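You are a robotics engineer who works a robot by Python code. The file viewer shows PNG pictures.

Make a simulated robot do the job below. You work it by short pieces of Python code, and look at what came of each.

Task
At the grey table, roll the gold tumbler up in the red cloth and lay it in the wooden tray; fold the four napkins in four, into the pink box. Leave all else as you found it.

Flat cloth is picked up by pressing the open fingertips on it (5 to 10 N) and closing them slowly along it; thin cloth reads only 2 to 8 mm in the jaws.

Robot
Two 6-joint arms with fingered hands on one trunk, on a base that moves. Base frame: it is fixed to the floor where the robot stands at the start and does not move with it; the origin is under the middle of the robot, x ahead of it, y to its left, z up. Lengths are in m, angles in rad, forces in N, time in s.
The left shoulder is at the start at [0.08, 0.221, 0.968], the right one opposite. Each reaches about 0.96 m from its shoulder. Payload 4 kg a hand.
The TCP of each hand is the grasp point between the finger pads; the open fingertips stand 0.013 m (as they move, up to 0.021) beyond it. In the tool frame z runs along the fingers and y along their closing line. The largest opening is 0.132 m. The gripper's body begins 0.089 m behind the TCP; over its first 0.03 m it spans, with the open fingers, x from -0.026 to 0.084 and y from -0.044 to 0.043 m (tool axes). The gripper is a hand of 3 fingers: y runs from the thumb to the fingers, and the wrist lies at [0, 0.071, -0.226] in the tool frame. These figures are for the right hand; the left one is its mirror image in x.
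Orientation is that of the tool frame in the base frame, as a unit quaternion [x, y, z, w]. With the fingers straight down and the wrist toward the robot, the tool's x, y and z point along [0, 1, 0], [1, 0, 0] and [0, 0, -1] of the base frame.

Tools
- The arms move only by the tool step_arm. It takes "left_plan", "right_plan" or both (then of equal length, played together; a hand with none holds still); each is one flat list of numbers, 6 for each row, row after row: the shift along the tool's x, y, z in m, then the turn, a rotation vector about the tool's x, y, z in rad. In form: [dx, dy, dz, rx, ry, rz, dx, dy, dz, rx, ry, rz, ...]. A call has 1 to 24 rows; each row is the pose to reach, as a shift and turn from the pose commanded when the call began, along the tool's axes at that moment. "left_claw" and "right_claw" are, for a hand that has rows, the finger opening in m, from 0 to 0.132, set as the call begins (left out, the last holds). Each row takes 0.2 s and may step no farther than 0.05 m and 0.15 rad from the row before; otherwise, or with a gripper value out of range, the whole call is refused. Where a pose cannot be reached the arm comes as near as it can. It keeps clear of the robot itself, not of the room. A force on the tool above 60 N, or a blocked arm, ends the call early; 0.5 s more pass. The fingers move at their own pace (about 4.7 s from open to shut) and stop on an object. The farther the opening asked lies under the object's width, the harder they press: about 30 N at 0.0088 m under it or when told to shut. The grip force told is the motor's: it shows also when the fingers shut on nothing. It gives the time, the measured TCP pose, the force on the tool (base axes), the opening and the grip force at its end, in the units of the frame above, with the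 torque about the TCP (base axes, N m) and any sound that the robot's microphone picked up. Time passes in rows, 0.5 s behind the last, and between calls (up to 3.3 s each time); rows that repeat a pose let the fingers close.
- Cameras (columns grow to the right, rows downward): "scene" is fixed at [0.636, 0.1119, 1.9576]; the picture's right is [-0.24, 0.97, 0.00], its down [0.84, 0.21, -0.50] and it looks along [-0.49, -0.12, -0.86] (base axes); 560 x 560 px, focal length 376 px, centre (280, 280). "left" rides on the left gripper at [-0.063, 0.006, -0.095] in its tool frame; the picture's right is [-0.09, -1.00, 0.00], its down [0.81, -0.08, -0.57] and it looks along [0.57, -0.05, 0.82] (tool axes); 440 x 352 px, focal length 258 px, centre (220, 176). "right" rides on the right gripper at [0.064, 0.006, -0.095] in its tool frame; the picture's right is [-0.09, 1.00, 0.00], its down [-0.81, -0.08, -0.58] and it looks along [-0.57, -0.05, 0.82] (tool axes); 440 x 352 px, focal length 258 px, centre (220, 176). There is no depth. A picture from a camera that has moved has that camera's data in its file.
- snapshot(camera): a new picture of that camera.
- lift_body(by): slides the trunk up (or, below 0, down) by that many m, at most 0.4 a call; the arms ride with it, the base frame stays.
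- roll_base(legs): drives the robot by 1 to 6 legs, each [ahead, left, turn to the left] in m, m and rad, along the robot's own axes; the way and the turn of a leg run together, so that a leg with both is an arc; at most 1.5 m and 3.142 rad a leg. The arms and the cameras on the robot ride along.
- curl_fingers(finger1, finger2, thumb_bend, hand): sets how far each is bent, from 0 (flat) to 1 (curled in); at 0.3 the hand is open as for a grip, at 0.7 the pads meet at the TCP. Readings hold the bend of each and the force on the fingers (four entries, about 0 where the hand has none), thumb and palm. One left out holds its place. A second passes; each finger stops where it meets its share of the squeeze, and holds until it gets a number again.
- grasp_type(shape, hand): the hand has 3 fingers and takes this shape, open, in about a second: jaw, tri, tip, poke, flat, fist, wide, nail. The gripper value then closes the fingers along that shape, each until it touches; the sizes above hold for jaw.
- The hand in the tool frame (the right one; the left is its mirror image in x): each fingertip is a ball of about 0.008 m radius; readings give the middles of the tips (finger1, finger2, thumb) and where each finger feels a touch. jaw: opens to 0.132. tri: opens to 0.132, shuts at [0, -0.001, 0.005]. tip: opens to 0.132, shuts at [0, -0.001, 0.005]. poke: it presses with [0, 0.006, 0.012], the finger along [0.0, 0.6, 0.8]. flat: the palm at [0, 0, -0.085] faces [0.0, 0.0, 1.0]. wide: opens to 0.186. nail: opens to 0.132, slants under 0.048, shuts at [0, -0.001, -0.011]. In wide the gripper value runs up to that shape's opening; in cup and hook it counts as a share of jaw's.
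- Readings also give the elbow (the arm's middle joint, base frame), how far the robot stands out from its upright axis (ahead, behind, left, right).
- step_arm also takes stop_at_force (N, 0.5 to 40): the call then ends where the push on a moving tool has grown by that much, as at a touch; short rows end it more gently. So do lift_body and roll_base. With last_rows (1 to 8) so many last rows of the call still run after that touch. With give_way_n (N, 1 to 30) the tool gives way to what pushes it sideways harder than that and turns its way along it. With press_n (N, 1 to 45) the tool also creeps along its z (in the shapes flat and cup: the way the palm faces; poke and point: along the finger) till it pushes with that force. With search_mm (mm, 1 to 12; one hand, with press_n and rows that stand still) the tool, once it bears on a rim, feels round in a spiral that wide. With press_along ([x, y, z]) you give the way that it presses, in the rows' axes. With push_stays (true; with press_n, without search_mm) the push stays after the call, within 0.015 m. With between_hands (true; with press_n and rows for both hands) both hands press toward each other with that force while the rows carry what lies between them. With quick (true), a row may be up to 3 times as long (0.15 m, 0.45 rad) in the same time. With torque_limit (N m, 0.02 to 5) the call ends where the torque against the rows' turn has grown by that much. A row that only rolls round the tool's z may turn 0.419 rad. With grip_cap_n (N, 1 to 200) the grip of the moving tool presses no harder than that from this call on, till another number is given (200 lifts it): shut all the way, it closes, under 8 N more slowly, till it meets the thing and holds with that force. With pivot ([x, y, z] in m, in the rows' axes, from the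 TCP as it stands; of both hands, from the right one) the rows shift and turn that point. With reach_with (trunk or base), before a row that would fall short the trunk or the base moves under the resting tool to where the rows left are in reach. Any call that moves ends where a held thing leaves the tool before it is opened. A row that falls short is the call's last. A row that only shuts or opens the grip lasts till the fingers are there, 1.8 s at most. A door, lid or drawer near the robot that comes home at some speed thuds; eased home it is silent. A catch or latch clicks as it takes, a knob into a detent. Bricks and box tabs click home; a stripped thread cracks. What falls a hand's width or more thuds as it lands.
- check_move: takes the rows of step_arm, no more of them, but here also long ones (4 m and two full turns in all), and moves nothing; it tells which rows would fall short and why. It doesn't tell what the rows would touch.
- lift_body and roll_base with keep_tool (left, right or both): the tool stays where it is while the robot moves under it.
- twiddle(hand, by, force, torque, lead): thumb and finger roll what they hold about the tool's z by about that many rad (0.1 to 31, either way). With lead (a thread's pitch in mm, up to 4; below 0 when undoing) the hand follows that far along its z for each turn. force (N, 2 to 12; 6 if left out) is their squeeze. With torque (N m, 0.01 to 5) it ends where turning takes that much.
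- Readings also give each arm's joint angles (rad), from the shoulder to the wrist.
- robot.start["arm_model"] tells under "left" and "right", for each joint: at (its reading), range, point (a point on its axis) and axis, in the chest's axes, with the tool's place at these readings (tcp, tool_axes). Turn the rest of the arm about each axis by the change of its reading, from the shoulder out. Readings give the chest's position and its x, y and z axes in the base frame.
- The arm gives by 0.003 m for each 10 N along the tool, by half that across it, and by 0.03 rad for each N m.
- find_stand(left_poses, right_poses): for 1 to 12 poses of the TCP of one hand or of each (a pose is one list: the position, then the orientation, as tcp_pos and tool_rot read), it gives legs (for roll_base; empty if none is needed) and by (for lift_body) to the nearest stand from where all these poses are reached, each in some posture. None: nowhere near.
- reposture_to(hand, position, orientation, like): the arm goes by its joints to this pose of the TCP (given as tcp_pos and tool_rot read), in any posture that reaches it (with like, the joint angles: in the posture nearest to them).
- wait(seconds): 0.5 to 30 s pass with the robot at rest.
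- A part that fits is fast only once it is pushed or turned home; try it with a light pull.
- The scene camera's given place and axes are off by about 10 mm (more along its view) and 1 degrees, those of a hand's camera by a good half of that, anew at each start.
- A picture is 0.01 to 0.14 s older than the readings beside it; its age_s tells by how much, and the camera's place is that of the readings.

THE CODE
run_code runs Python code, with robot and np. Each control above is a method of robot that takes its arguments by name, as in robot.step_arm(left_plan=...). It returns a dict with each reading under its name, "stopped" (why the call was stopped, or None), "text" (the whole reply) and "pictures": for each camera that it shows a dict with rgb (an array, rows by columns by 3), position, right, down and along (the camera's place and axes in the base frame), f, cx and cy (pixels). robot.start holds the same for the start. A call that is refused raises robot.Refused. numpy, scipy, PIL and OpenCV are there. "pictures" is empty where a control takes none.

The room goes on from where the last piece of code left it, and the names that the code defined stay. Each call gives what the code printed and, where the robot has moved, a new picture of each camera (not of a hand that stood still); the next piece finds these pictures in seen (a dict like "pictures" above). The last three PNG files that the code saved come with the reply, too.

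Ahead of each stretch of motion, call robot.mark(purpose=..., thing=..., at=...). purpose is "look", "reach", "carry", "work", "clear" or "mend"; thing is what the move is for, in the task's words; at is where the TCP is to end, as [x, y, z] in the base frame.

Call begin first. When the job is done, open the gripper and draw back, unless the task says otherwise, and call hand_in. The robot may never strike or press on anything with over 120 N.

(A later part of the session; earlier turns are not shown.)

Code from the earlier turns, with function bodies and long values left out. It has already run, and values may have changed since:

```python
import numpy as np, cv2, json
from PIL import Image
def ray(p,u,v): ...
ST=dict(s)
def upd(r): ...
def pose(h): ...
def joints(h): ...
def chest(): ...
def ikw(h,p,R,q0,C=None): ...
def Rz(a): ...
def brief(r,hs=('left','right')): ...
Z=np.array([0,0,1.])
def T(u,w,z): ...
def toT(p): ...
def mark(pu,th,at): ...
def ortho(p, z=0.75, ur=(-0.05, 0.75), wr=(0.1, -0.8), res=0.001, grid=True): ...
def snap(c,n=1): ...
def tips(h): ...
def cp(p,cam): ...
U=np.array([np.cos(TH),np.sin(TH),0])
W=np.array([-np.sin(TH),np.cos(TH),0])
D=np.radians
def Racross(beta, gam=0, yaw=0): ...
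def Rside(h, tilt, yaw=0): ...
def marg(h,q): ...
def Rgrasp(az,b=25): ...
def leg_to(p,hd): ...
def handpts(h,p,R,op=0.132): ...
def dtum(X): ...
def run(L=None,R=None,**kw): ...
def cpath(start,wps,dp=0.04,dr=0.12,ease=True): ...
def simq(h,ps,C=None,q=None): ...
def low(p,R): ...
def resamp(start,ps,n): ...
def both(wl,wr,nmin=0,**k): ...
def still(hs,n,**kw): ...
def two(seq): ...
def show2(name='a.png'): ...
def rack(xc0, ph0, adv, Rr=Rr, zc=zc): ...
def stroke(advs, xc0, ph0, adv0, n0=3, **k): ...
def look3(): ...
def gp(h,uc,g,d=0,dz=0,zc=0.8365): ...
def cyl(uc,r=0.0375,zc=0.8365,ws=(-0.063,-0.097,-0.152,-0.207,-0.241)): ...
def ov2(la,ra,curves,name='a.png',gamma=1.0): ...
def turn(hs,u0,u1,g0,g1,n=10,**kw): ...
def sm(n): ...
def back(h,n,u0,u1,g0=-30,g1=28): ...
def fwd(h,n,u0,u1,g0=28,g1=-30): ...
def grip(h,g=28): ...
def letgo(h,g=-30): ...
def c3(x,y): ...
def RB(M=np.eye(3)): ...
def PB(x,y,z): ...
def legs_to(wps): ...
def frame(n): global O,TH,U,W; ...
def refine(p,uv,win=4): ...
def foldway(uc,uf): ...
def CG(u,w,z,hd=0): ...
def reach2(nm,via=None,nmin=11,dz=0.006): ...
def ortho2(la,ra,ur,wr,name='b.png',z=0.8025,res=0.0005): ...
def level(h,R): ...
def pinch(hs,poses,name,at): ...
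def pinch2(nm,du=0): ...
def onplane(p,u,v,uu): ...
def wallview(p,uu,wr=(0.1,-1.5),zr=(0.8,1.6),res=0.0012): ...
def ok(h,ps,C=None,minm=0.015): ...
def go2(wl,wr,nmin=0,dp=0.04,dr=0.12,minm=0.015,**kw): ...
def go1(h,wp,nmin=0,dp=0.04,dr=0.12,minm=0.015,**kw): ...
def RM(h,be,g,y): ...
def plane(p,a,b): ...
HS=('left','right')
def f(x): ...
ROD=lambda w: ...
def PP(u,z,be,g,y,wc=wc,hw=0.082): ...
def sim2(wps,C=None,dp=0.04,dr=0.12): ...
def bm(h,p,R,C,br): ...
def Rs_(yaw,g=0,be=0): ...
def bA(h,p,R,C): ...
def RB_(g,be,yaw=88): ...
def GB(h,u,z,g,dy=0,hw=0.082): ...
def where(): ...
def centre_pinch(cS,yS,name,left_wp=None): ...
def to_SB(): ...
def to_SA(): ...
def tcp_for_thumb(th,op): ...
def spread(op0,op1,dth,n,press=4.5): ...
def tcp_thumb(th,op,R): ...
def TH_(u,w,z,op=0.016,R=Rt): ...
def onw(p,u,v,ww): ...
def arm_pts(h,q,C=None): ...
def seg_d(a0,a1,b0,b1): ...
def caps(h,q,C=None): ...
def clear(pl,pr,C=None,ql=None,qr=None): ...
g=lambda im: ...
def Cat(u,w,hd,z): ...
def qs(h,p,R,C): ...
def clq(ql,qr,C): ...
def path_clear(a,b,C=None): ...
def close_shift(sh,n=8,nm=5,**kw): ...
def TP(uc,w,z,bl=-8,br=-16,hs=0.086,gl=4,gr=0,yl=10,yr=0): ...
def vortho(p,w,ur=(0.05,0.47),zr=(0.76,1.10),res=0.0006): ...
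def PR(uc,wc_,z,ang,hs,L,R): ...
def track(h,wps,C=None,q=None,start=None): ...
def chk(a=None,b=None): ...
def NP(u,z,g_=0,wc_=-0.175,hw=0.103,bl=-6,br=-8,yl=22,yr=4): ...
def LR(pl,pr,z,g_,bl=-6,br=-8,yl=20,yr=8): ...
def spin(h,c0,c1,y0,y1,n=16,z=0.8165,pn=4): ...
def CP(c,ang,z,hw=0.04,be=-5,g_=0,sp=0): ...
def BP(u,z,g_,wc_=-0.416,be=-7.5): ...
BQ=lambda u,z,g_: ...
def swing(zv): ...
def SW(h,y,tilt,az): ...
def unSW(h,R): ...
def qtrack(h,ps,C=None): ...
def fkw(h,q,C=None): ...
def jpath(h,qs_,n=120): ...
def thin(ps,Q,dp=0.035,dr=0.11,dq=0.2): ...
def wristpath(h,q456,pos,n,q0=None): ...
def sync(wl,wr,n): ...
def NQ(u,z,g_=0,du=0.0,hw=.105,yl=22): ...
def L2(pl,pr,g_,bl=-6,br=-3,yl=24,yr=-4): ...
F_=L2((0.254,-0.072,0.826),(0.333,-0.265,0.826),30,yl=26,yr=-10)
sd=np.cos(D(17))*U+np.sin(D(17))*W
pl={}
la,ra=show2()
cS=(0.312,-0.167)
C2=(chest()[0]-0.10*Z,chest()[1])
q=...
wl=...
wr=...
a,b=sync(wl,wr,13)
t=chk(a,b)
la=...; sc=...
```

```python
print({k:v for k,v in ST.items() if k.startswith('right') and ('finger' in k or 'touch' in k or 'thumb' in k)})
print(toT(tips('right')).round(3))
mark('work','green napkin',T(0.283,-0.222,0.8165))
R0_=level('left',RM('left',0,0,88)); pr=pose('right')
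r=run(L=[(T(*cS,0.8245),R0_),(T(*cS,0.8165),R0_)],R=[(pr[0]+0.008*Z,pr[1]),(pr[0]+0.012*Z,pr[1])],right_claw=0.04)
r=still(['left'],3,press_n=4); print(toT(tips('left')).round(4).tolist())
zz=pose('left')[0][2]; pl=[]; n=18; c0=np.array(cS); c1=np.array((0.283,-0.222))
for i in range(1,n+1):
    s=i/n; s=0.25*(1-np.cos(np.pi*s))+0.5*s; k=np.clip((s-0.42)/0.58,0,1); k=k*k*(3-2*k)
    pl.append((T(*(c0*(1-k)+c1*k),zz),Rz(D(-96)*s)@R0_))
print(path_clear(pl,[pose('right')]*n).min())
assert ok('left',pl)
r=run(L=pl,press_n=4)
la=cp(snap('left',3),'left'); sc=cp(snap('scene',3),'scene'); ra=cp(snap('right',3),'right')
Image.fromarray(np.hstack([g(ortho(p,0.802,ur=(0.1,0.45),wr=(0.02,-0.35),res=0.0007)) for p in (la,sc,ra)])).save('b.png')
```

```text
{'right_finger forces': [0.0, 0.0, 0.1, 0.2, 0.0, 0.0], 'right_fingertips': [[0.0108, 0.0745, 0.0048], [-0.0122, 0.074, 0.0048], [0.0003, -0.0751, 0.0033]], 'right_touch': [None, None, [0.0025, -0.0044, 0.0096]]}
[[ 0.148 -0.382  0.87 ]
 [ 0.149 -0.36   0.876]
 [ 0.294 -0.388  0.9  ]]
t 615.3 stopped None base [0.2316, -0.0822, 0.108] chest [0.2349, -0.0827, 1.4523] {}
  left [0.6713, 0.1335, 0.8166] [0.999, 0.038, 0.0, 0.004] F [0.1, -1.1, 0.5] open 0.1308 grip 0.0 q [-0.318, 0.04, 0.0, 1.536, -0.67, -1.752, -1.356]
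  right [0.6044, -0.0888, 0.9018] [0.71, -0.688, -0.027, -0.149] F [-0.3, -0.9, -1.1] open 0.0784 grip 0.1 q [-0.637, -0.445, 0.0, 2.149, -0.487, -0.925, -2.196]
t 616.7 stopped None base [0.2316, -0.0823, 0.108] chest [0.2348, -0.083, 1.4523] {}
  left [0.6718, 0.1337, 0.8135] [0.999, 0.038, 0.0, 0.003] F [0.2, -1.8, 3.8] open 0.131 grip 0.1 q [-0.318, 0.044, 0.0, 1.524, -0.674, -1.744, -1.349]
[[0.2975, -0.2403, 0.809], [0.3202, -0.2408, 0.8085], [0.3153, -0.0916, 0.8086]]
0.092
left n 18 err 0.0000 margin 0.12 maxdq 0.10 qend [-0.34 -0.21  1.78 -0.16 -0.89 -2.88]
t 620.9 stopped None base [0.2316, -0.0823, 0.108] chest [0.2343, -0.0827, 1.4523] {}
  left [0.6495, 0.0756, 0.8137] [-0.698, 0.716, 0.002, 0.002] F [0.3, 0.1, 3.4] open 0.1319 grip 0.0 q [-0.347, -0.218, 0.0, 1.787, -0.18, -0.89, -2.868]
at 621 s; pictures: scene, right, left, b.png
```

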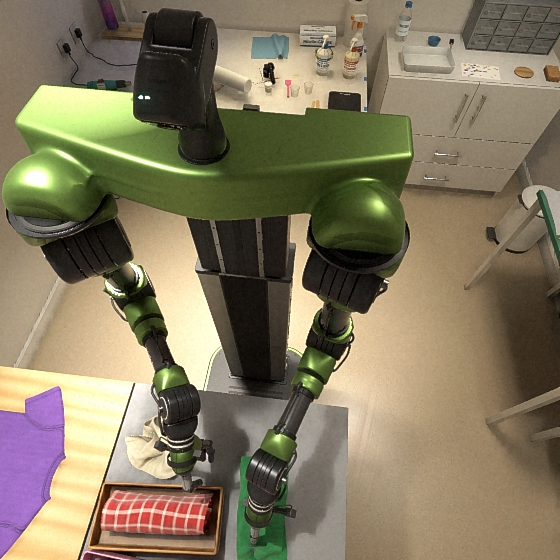

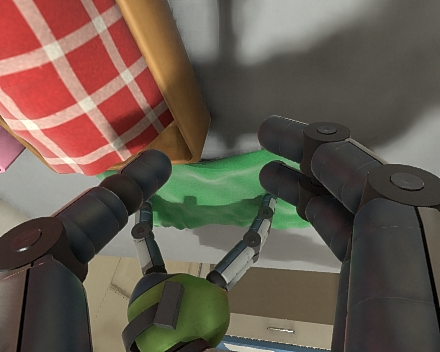

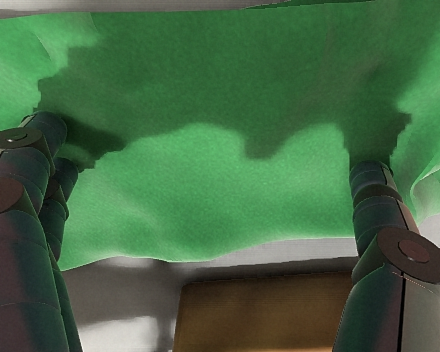

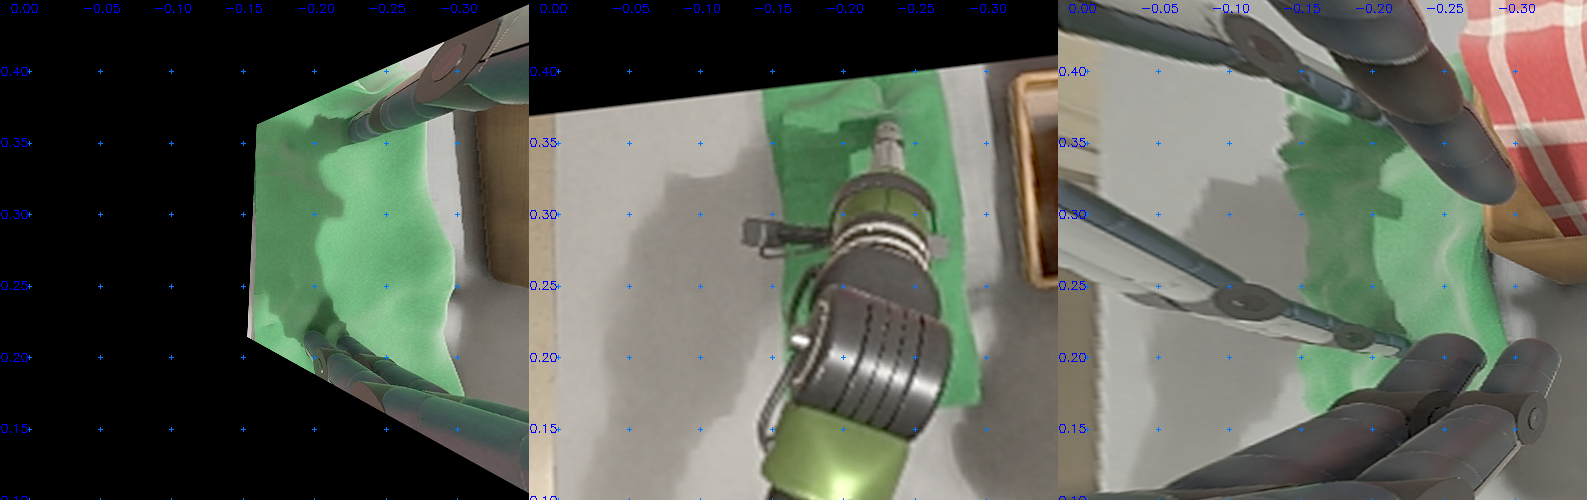

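```python
cc=(0.287,-0.222)
mark('reach','green napkin',T(*cc,0.817))
P1=CP(cc,5,0.85,0.041,-6); pl_=pose('left')
wl=[(pl_[0]+0.03*Z,pl_[1]),(T(0.283,-0.19,0.855),RM('left',-4,0,0)),P1['left']]
wr=[(T(0.228,-0.345,0.90),RM('right',-12,7,3)),(T(0.262,-0.285,0.885),RM('right',-9,2,-2)),P1['right']]
a,b=sync(wl,wr,9)
print(path_clear(a,b)); t=chk(a,b)
if ok('left',a)&ok('right',b) and 'every row' in t:
    r=run(L=a,R=b,left_claw=0.04)
    la,ra=show2(); sc=cp(snap('scene',3),'scene')
    Image.fromarray(np.hstack([g(ortho(p,0.803,ur=(0.1,0.45),wr=(0.02,-0.35),res=0.0007)) for p in (la,sc,ra)])).save('b.png')
```

```text
[0.084 0.07  0.055 0.042 0.032 0.024 0.016 0.009 0.008]
every row is in reach
left fingertips at the last pose, as now bent (base frame): [[0.57, 0.112, 0.843], [0.573, 0.089, 0.845], [0.718, 0.131, 0.844]]
right fingertips at the last pose, as now bent (base frame): [[0.636, 0.019, 0.843], [0.631, 0.043, 0.846], [0.69, 0.042, 0.846]]
left n 9 err 0.0000 margin 0.11 maxdq 0.06 qend [-0.18 -0.26  1.92 -0.12 -0.97 -2.8 ]
right n 9 err 0.0000 margin 0.44 maxdq 0.09 qend [-0.73  0.03  1.64 -0.37 -1.06 -2.38]
t 623.7 stopped None base [0.2316, -0.0822, 0.108] chest [0.2352, -0.0817, 1.4523] {}
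  left [0.6441, 0.1167, 0.8483] [0.773, -0.632, 0.04, 0.037] F [0.3, -0.3, 0.5] open 0.0398 grip 0.0 q [-0.182, -0.264, 0.0, 1.925, -0.112, -0.97, -2.801]
  right [0.6614, 0.0369, 0.8498] [0.773, -0.632, -0.041, -0.032] F [0.2, -1.1, -0.4] open 0.0406 grip 0.0 q [-0.735, 0.021, 0.0, 1.649, -0.377, -1.068, -2.377]
at 624 s; pictures: scene, right, left, a.png, b.png
```

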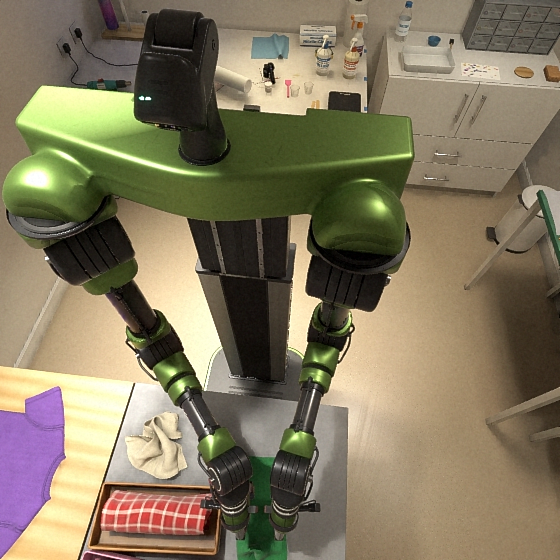

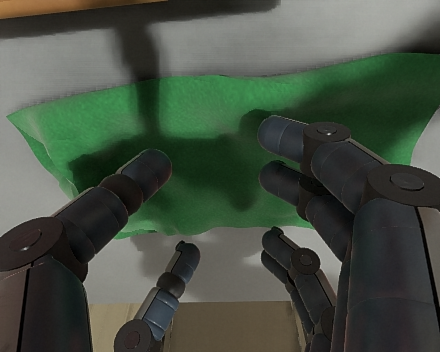

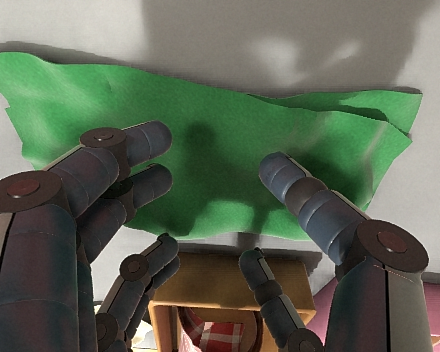

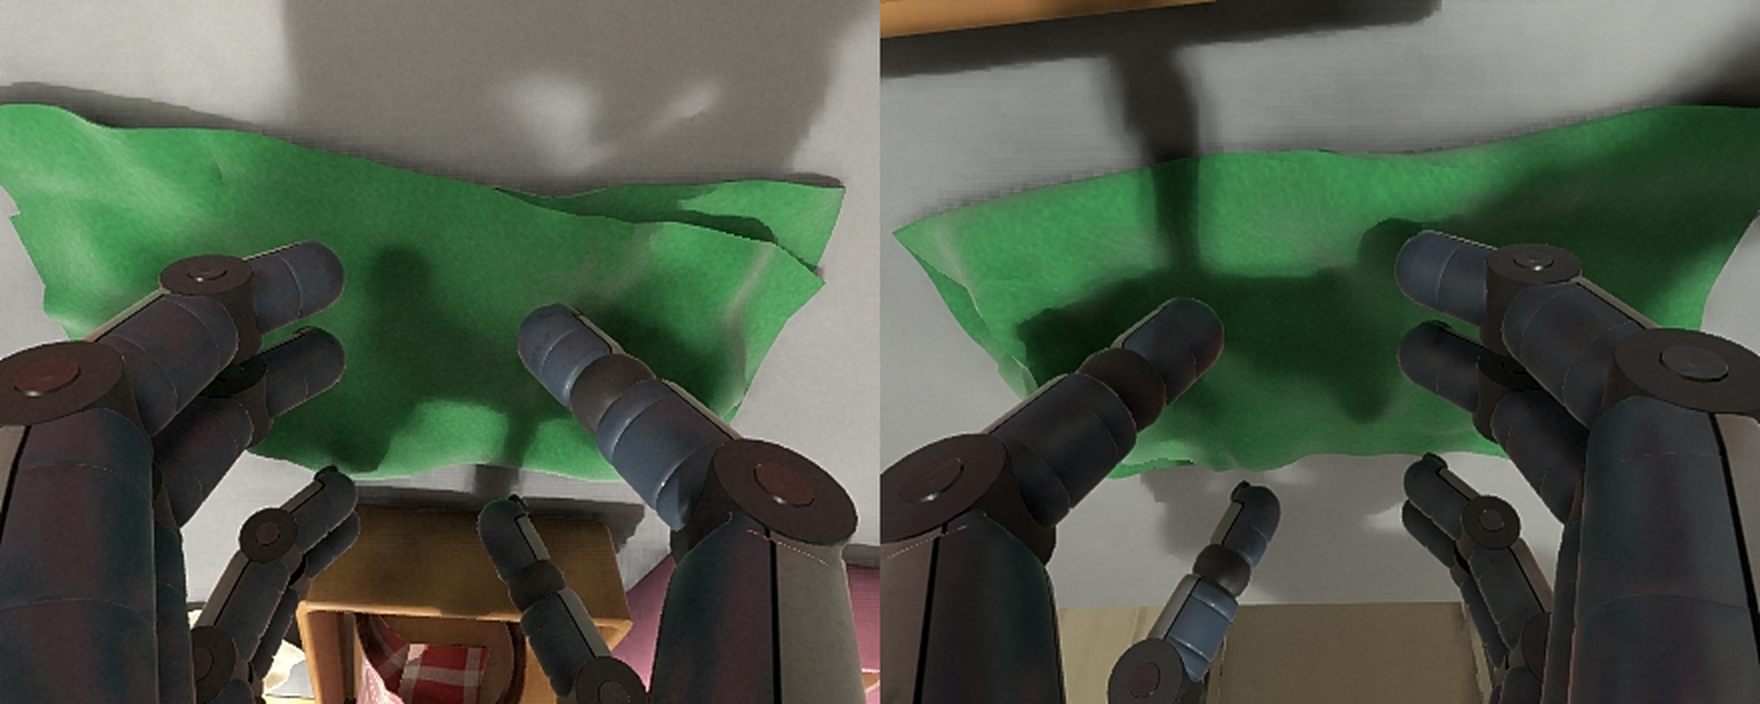

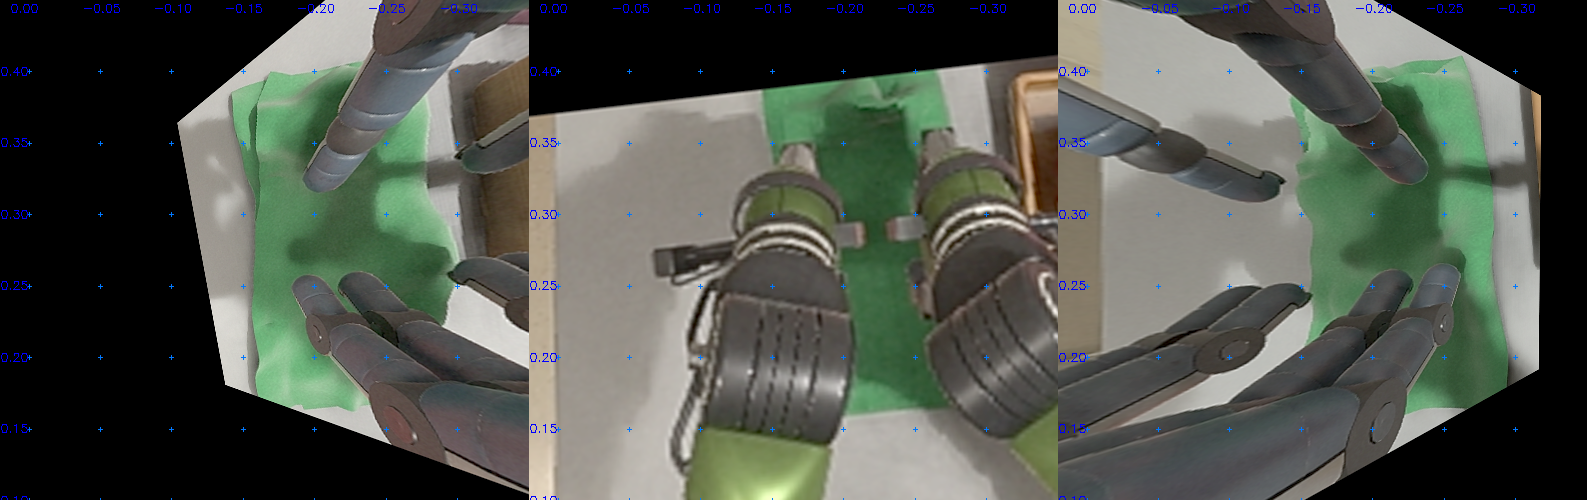

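```python
cc=(0.285,-0.223)
P0=CP(cc,5,0.8185,0.041,-6)
P0={h:(P0[h][0],level(h,P0[h][1])) for h in HS}
r=go2([P0['left']],[P0['right']],nmin=3,dp=0.014)
mark('work','green napkin',T(*cc,0.815))
r=still(HS,4,press_n=6)
for h in HS: print(toT(tips(h)).round(4).tolist())
r=still(HS,9,press_n=6,left_claw=0.0,right_claw=0.0,grip_cap_n=10)
la,ra=show2()
```

```text
left n 3 err 0.0000 margin 0.20 maxdq 0.04 qend [-0.19 -0.26  1.83 -0.12 -0.89 -2.78]
right n 3 err 0.0000 margin 0.63 maxdq 0.04 qend [-0.72  0.03  1.55 -0.37 -1.   -2.36]
t 625.0 stopped None base [0.2316, -0.0822, 0.108] chest [0.2351, -0.0818, 1.4523] {}
  left [0.6433, 0.1147, 0.819] [0.775, -0.63, 0.04, 0.037] F [0.4, 0.4, 0.7] open 0.0398 grip 0.0 q [-0.19, -0.26, 0.0, 1.838, -0.129, -0.888, -2.772]
  right [0.6589, 0.0342, 0.8181] [0.776, -0.629, -0.046, -0.025] F [0.4, -1.3, 0.2] open 0.0406 grip 0.1 q [-0.728, 0.024, 0.0, 1.557, -0.375, -0.993, -2.363]
t 626.2 stopped None base [0.2316, -0.0823, 0.108] chest [0.2337, -0.0825, 1.4525] {}
  left [0.6435, 0.114, 0.8161] [0.776, -0.628, 0.038, 0.038] F [-0.8, 0.0, 4.0] open 0.04 grip 0.1 q [-0.192, -0.255, 0.0, 1.824, -0.134, -0.883, -2.766]
  right [0.6593, 0.0347, 0.8148] [0.776, -0.629, -0.045, -0.026] F [-0.4, -2.7, 8.8] open 0.0412 grip 0.0 q [-0.728, 0.03, 0.0, 1.541, -0.38, -0.983, -2.356]
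[[0.2525, -0.1747, 0.8103], [0.2554, -0.1987, 0.8124], [0.3112, -0.1814, 0.8112]]
[[0.2617, -0.2774, 0.8093], [0.2592, -0.2543, 0.8113], [0.3174, -0.2608, 0.8107]]
t 630.3 stopped None base [0.2316, -0.0823, 0.108] chest [0.2339, -0.0822, 1.4524] {}
  left [0.6437, 0.1133, 0.8166] [0.776, -0.628, 0.04, 0.037] F [0.7, -0.8, 5.7] open 0.0 grip 10.5 q [-0.194, -0.257, 0.0, 1.827, -0.136, -0.881, -2.761]
  right [0.6594, 0.0359, 0.8155] [0.776, -0.629, -0.046, -0.026] F [-0.7, -0.2, 6.8] open 0.0 grip 9.8 q [-0.728, 0.031, 0.0, 1.541, -0.375, -0.983, -2.358]
at 630 s; pictures: scene, right, left, a.png
```

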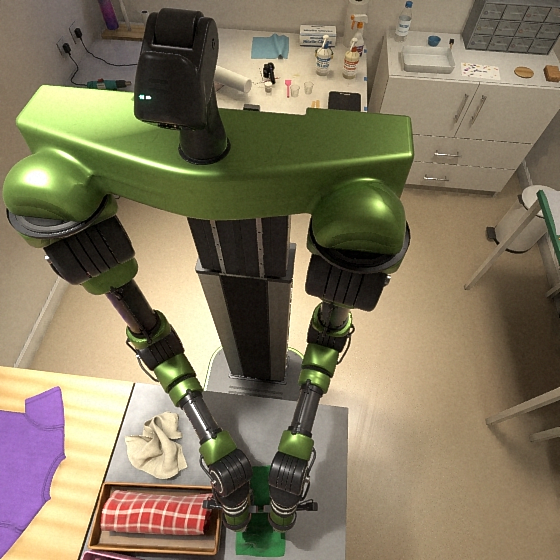

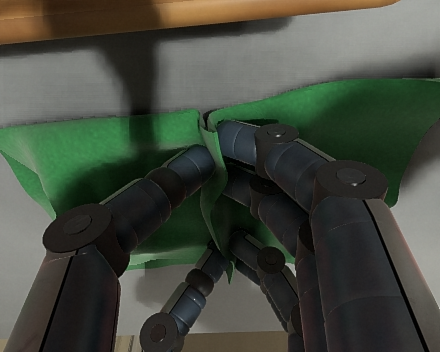

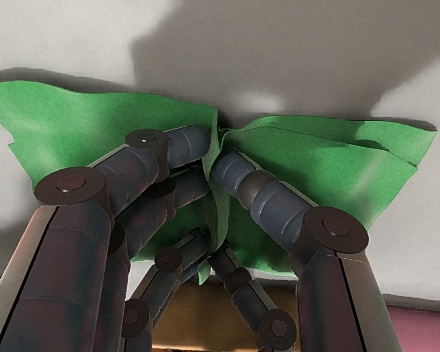

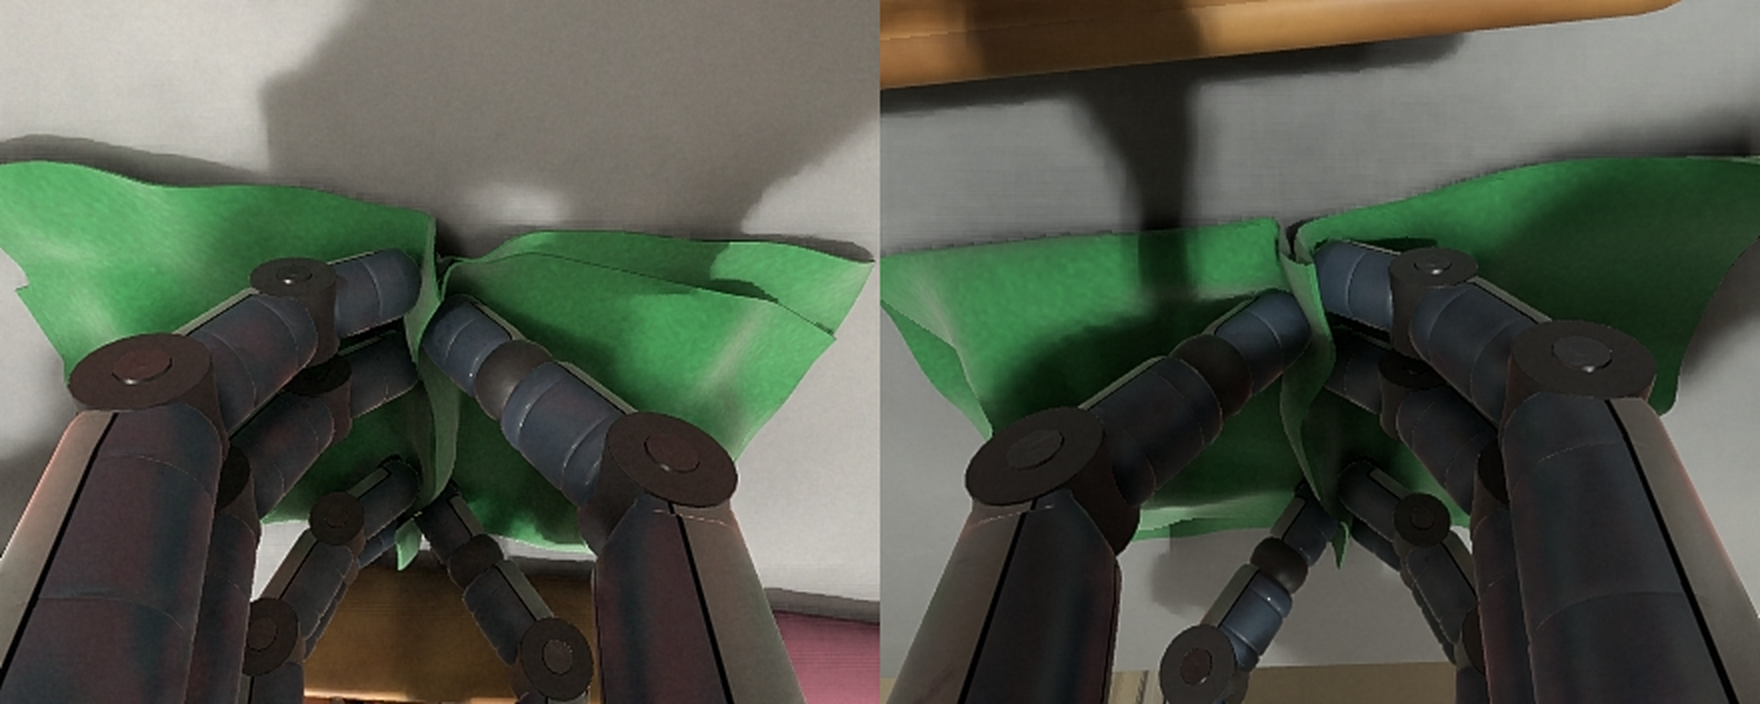

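```python
pR,RR_=pose('right')
def totool(p,px,x0):
    o,d=ray(p,*px); o=RR_.T@(o-pR); d=RR_.T@d; t=(x0-o[0])/d[0]; return (o+t*d).round(4)
for nm,px,x0 in [('f tip',(200,240),-0.012),('f j1',(168.5,259),-0.02),('f j2',(132,316),-0.02),('th j1',(236,277),-0.008),('th j2',(277,329),-0.008)]:
    print(nm,totool(la,px,x0))
mark('carry','green napkin',T(0.50,-0.416,0.87))
P2=CP((0.285,-0.223),5,0.90,0.041,-6); P3=CP((0.31,-0.232),3,1.0,0.041,-7)
a,b=both([P2['left'],P3['left']],[P2['right'],P3['right']],dp=0.02)
print(path_clear(a,b).min()); t=chk(a,b)
if ok('left',a)&ok('right',b) and 'every row' in t:
    r=run(L=a,R=b)
    la,ra=show2()
```

```text
f tip [-0.012   0.0033  0.0113]
f j1 [-0.02    0.0208 -0.0061]
f j2 [-0.02    0.0344 -0.0365]
th j1 [-0.008  -0.0203 -0.0102]
th j2 [-0.008  -0.0422 -0.0375]
0.006
every row is in reach
left fingertips at the last pose, as now bent (base frame): [[0.657, 0.119, 0.991], [0.663, 0.095, 0.993], [0.676, 0.11, 0.992]]
right fingertips at the last pose, as now bent (base frame): [[0.678, 0.015, 0.991], [0.676, 0.039, 0.993], [0.692, 0.029, 0.993]]
left n 10 err 0.0000 margin 0.13 maxdq 0.06 qend [-0.18 -0.1   2.23 -0.06 -1.42 -2.87]
right n 10 err 0.0000 margin 0.46 maxdq 0.06 qend [-0.67  0.13  1.97 -0.3  -1.45 -2.54]
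t 632.9 stopped None base [0.2316, -0.0822, 0.108] chest [0.2355, -0.0817, 1.4523] {}
  left [0.6701, 0.1084, 0.9971] [0.762, -0.645, 0.045, 0.037] F [0.5, -4.4, 0.0] open 0.0 grip 9.9 q [-0.19, -0.113, 0.0, 2.234, -0.07, -1.414, -2.871]
  right [0.6835, 0.0283, 0.9971] [0.762, -0.645, -0.047, -0.038] F [-0.5, 3.2, -0.9] open 0.0 grip 10.7 q [-0.679, 0.119, 0.0, 1.974, -0.307, -1.454, -2.539]
at 633 s; pictures: scene, right, left, a.png
```

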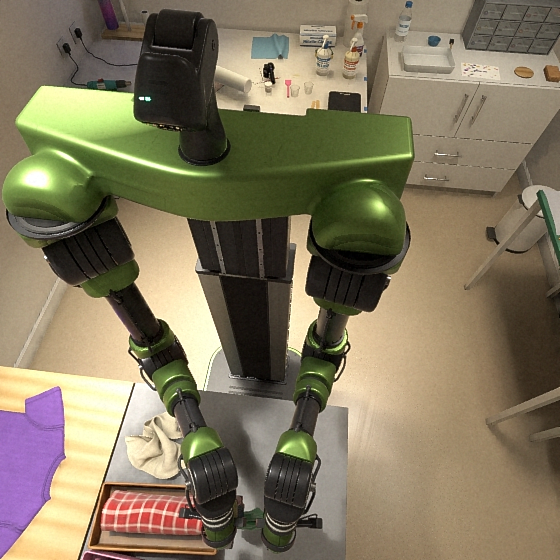

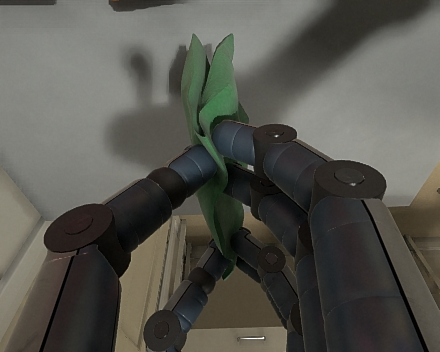

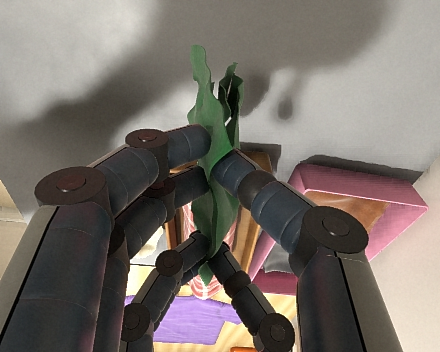

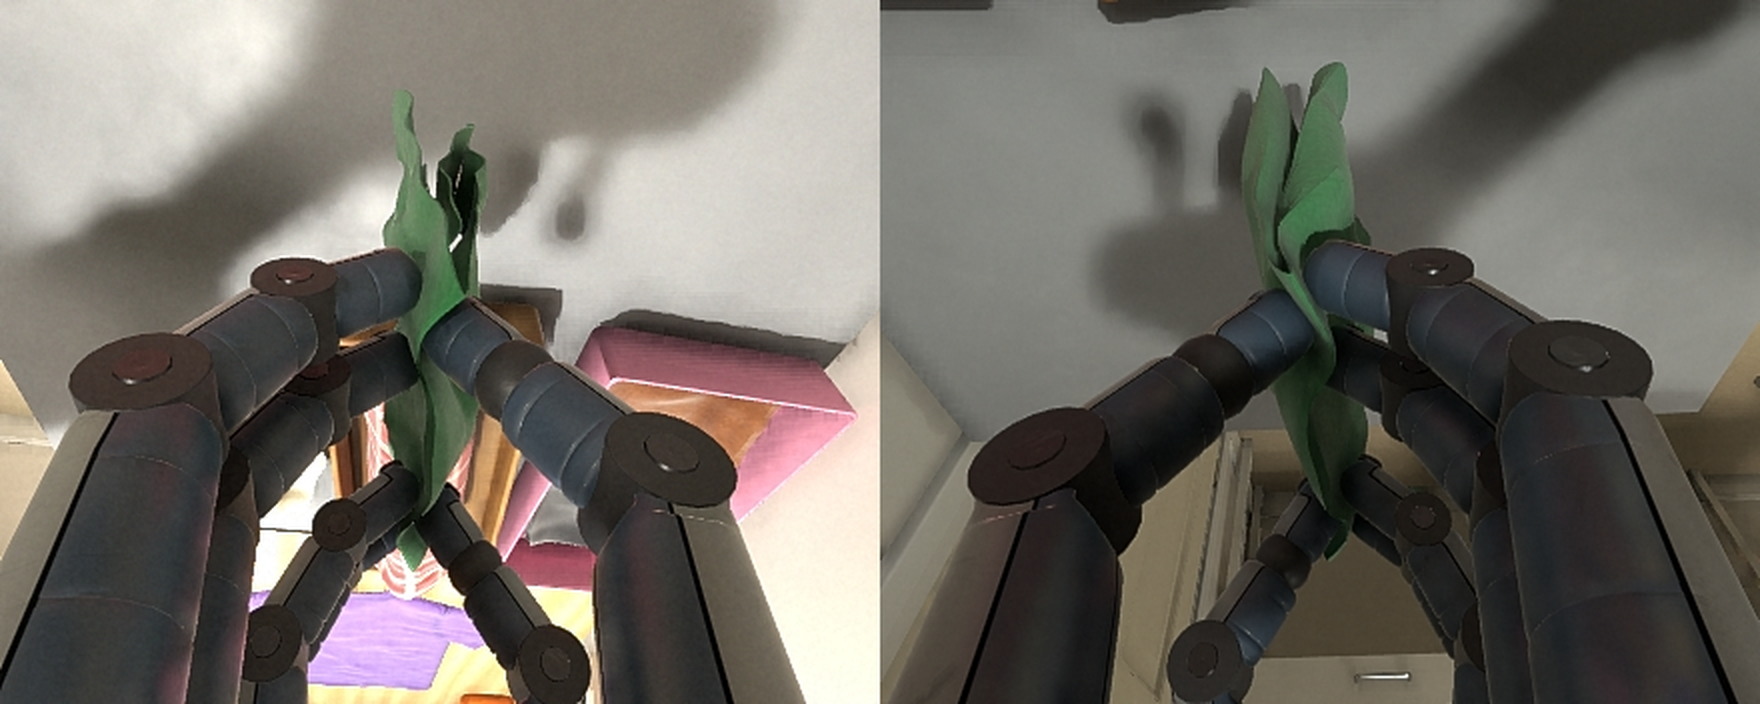

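```python
def BQ2(u,z,g_,wc_=-0.413,ang=-2.5,hw=0.0398,be=-7.5,toe=2):
    P=CP((u,wc_-0.04*(u-0.45)),ang,z,hw,be,g_); P['right']=(P['right'][0],RM('right',be,g_,-ang+toe)); return P
FP=np.array([[0.008,0.005],[0.021,-0.006],[0.035,-0.037],[0.035,-0.09]]); TPF=np.array([[-0.009,0.004],[-0.02,-0.01],[-0.042,-0.0375],[-0.035,-0.09]])
def prof(p,R,op=0):
    out=[]
    for P_,s in((FP,1),(TPF,-1)):
        Q_=P_+np.array([[1,0],[0.9,0],[0.6,0],[0,0]])*s*op/2
        pts=np.vstack([np.linspace(Q_[i],Q_[i+1],8) for i in range(3)])
        out.append(toT(p+np.c_[np.zeros(len(pts)),pts]@R.T))
    return np.vstack(out)
def boxclear(p,R,op=0,un=0.441,uf=0.604):
    X=prof(p,R,op); d=[]
    for uw in(un,uf): d.append((np.hypot(X[:,0]-uw,np.maximum(X[:,2]-0.854,0))).min()-0.011)
    return np.round(d+[0.623-X[:,0].max()-0.01],3)
WP=[BQ2(0.40,1.005,6,-0.28,1),BQ2(0.50,1.0,17,-0.385),BQ2(0.555,0.98,27),BQ2(0.578,0.957,31),BQ2(0.568,0.936,32),BQ2(0.54,0.905,33),BQ2(0.512,0.877,33),BQ2(0.493,0.860,33)]
for P in WP: print(boxclear(*P['left']),boxclear(*P['right'],un=0.438,uf=0.601),boxclear(*P['left'],op=0.028))
a,b=both([w['left'] for w in WP[:4]],[w['right'] for w in WP[:4]],dp=0.03)
print(qtrack('left',a)[::2],qtrack('right',b)[::2],path_clear(a,b))
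a,b=both([w['left'] for w in WP],[w['right'] for w in WP],dp=0.03)
print(qtrack('left',a)[-7:],qtrack('right',b)[-7:],path_clear(a,b)); t=chk(a,b)
sc=cp(snap('scene',3),'scene')
```

```text
[0.14  0.234 0.176] [0.14  0.231 0.175] [0.14  0.224 0.168]
[0.138 0.161 0.082] [0.138 0.161 0.086] [0.13  0.158 0.074]
[0.143 0.118 0.036] [0.143 0.118 0.04 ] [0.132 0.118 0.028]
[0.136 0.088 0.016] [0.136 0.088 0.02 ] [0.128 0.085 0.009]
[0.113 0.072 0.027] [0.112 0.072 0.031] [0.105 0.072 0.02 ]
[0.07  0.063 0.056] [0.07  0.064 0.06 ] [0.062 0.062 0.049]
[0.031 0.073 0.084] [0.03  0.074 0.088] [0.023 0.065 0.077]
[0.006 0.089 0.103] [0.006 0.089 0.107] [-0.002  0.078  0.096]
[[-0.2  -0.05  2.17 -0.07 -1.39 -2.87  0.  ]
 [-0.24  0.05  2.05 -0.1  -1.32 -2.84  0.  ]
 [-0.3   0.14  1.92 -0.14 -1.21 -2.81  0.  ]
 [-0.38  0.22  1.79 -0.21 -1.1  -2.74  0.  ]
 [-0.43  0.31  1.63 -0.28 -0.97 -2.69  0.  ]
 [-0.46  0.37  1.43 -0.44 -0.72 -2.54  0.  ]
 [-0.45  0.4   1.25 -0.63 -0.5  -2.36  0.  ]] [[-0.63  0.15  1.94 -0.3  -1.41 -2.56  0.  ]
 [-0.54  0.18  1.89 -0.29 -1.33 -2.6   0.  ]
 [-0.44  0.2   1.85 -0.27 -1.22 -2.65  0.  ]
 [-0.33  0.19  1.82 -0.24 -1.11 -2.72  0.  ]
 [-0.24  0.21  1.76 -0.2  -0.98 -2.77  0.  ]
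 [-0.18  0.23  1.63 -0.2  -0.72 -2.8   0.01]
 [-0.17  0.25  1.47 -0.28 -0.49 -2.73  0.  ]] [0.012 0.013 0.013 0.014 0.014 0.014 0.013 0.013 0.013 0.012 0.011 0.011 0.011]
[[-0.46  0.38  1.38 -0.48 -0.65 -2.5   0.  ]
 [-0.45  0.4   1.25 -0.61 -0.51 -2.37  0.  ]
 [-0.46  0.37  1.22 -0.75 -0.45 -2.23  0.  ]
 [-0.48  0.31  1.23 -0.87 -0.43 -2.1   0.  ]
 [-0.5   0.27  1.23 -0.98 -0.41 -1.98  0.  ]
 [-0.52  0.22  1.24 -1.09 -0.41 -1.86  0.  ]
 [-0.53  0.2   1.24 -1.14 -0.41 -1.8   0.01]] [[-0.17  0.23  1.58 -0.22 -0.65 -2.79  0.  ]
 [-0.17  0.25  1.47 -0.28 -0.49 -2.73  0.  ]
 [-0.18  0.21  1.44 -0.36 -0.41 -2.65  0.  ]
 [-0.19  0.15  1.45 -0.45 -0.36 -2.56  0.  ]
 [-0.2   0.1   1.45 -0.55 -0.32 -2.45  0.  ]
 [-0.21  0.05  1.45 -0.67 -0.29 -2.32  0.01]
 [-0.22  0.03  1.45 -0.74 -0.27 -2.25  0.  ]] [0.012 0.013 0.014 0.014 0.014 0.014 0.014 0.014 0.013 0.012 0.011 0.011 0.011 0.01  0.01  0.01  0.01 ]
every row is in reach
left fingertips at the last pose, as now bent (base frame): [[0.87, -0.041, 0.848], [0.872, -0.065, 0.851], [0.884, -0.052, 0.859]]
right fingertips at the last pose, as now bent (base frame): [[0.88, -0.144, 0.85], [0.879, -0.12, 0.852], [0.892, -0.132, 0.861]]
at 633 s; pictures: scene
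```

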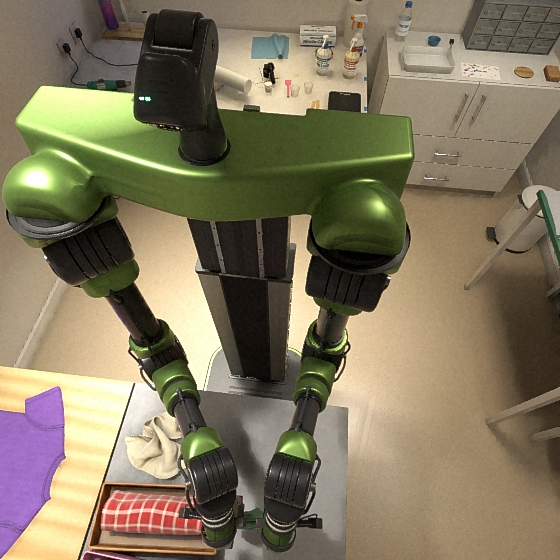

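```python
a,b=both([w['left'] for w in WP[:3]],[w['right'] for w in WP[:3]],dp=0.028)
r=run(L=a,R=b)
la,ra=show2()
Image.fromarray(np.vstack([np.hstack([g(ortho(p,z,ur=(0.38,0.66),wr=(-0.28,-0.68),res=0.0006)) for p in (la,ra)]) for z in (0.854,0.815)])).save('b.png')
```

```text
t 636.3 stopped None base [0.2316, -0.0822, 0.108] chest [0.2373, -0.0827, 1.4523] {}
  left [0.9389, -0.0487, 0.9803] [0.7, -0.673, 0.204, -0.125] F [0.2, -1.8, 0.4] open 0.0 grip 10.1 q [-0.463, 0.37, 0.0, 1.408, -0.469, -0.679, -2.515]
  right [0.9447, -0.1282, 0.9796] [0.71, -0.663, 0.114, -0.208] F [-1.0, 2.8, -1.1] open 0.0 grip 10.1 q [-0.173, 0.225, 0.0, 1.614, -0.206, -0.684, -2.801]
at 637 s; pictures: scene, right, left, a.png, b.png
```

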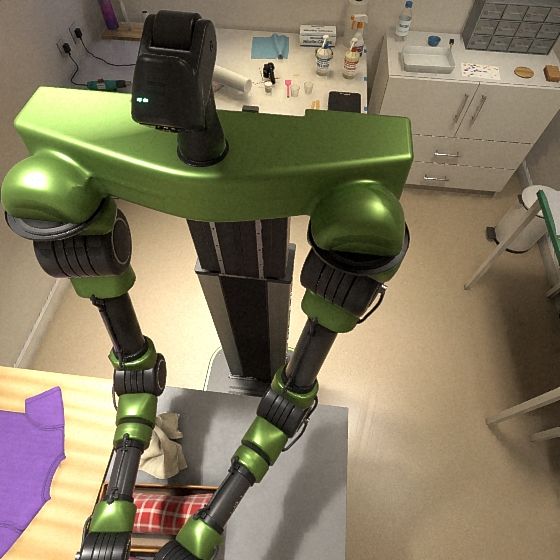

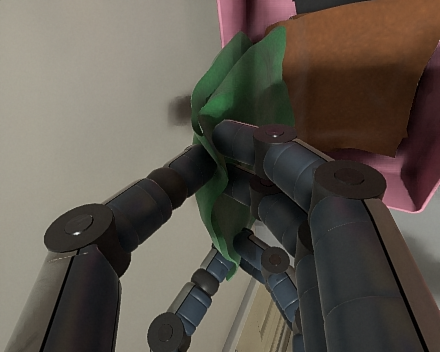

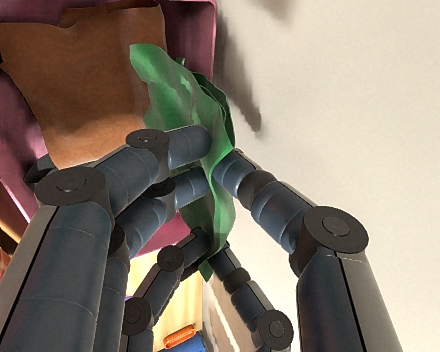

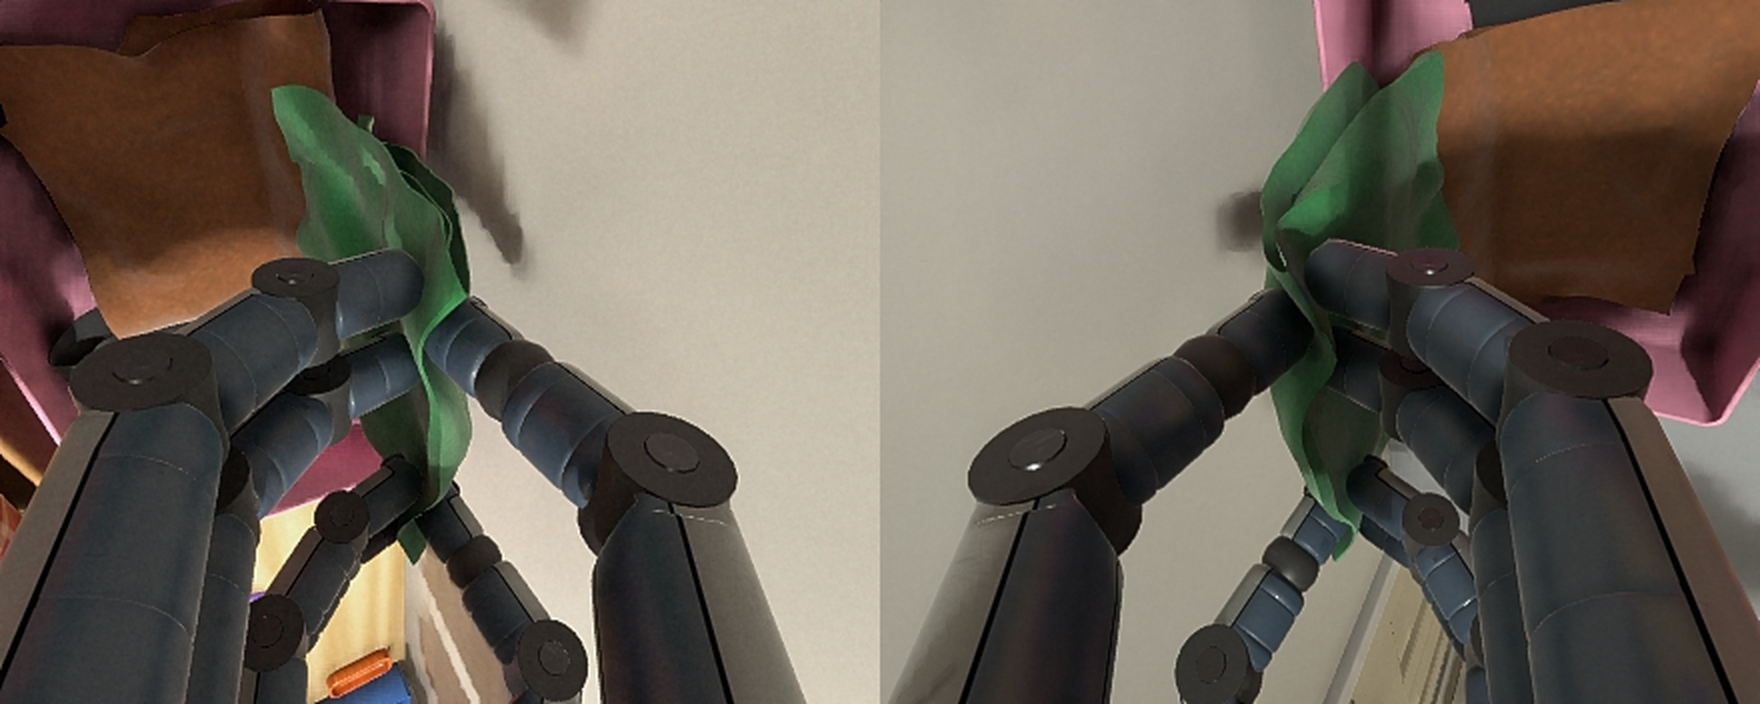

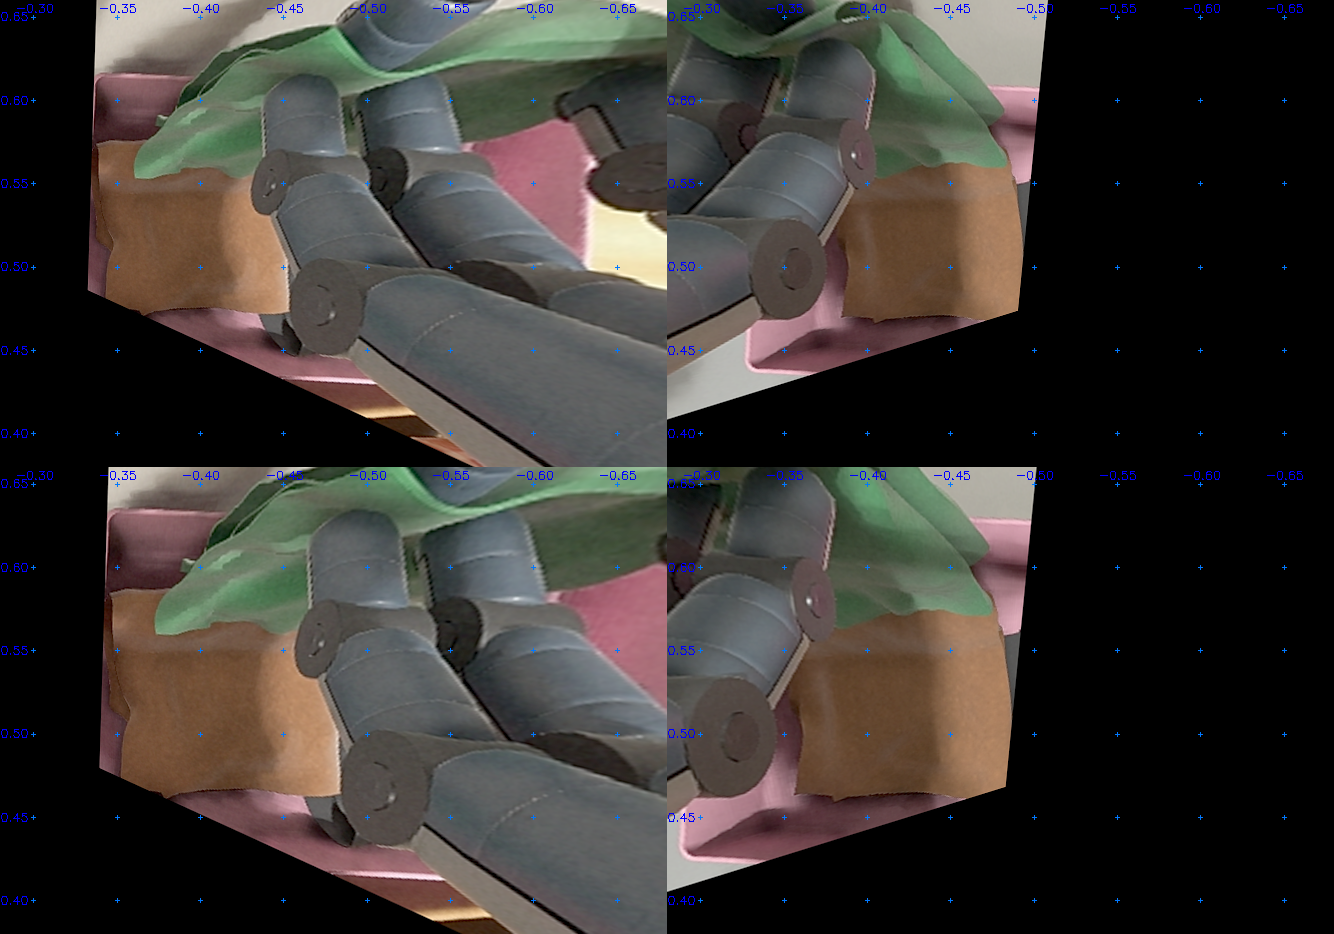

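```python
WQ=[BQ2(0.562,0.963,29),BQ2(0.579,0.955,31),BQ2(0.571,0.940,32),BQ2(0.545,0.912,33),BQ2(0.518,0.886,33),BQ2(0.498,0.868,32)]
for P in WQ: print(boxclear(*P['left'],un=0.438,uf=0.611),boxclear(*P['right'],un=0.436,uf=0.606),boxclear(*P['left'],op=0.028,un=0.438))
a,b=both([w['left'] for w in WQ],[w['right'] for w in WQ],dp=0.011)
t=chk(a,b)
if ok('left',a)&ok('right',b) and 'every row' in t:
    r=run(L=a,R=b)
    la,ra=show2()
```

```text
[0.135 0.102 0.03 ] [0.134 0.102 0.034] [0.124 0.099 0.023]
[0.137 0.088 0.015] [0.136 0.087 0.019] [0.129 0.083 0.008]
[0.12  0.077 0.024] [0.118 0.077 0.028] [0.112 0.074 0.017]
[0.081 0.07  0.051] [0.079 0.069 0.055] [0.073 0.065 0.044]
[0.044 0.077 0.078] [0.042 0.076 0.082] [0.035 0.064 0.071]
[0.018 0.092 0.097] [0.017 0.09  0.101] [0.01  0.075 0.09 ]
every row is in reach
left fingertips at the last pose, as now bent (base frame): [[0.876, -0.039, 0.856], [0.877, -0.063, 0.859], [0.889, -0.05, 0.866]]
right fingertips at the last pose, as now bent (base frame): [[0.885, -0.142, 0.858], [0.885, -0.118, 0.86], [0.897, -0.13, 0.869]]
left n 15 err 0.0000 margin 0.53 maxdq 0.06 qend [-0.52  0.21  1.26 -1.03 -0.42 -1.92]
right n 15 err 0.0000 margin 0.23 maxdq 0.06 qend [-0.22  0.04  1.47 -0.63 -0.31 -2.36]
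t 640.5 stopped None base [0.2316, -0.0822, 0.108] chest [0.2363, -0.0828, 1.4523] {}
  left [0.8821, -0.0515, 0.8673] [0.69, -0.666, 0.236, -0.158] F [1.1, -1.1, 0.5] open 0.0 grip 10.0 q [-0.524, 0.202, 0.0, 1.267, -1.037, -0.421, -1.908]
  right [0.8882, -0.1309, 0.8675] [0.701, -0.653, 0.149, -0.243] F [-0.9, 2.4, -1.0] open 0.0 grip 9.7 q [-0.218, 0.038, 0.0, 1.468, -0.663, -0.302, -2.328]
at 641 s; pictures: scene, right, left, a.png
```

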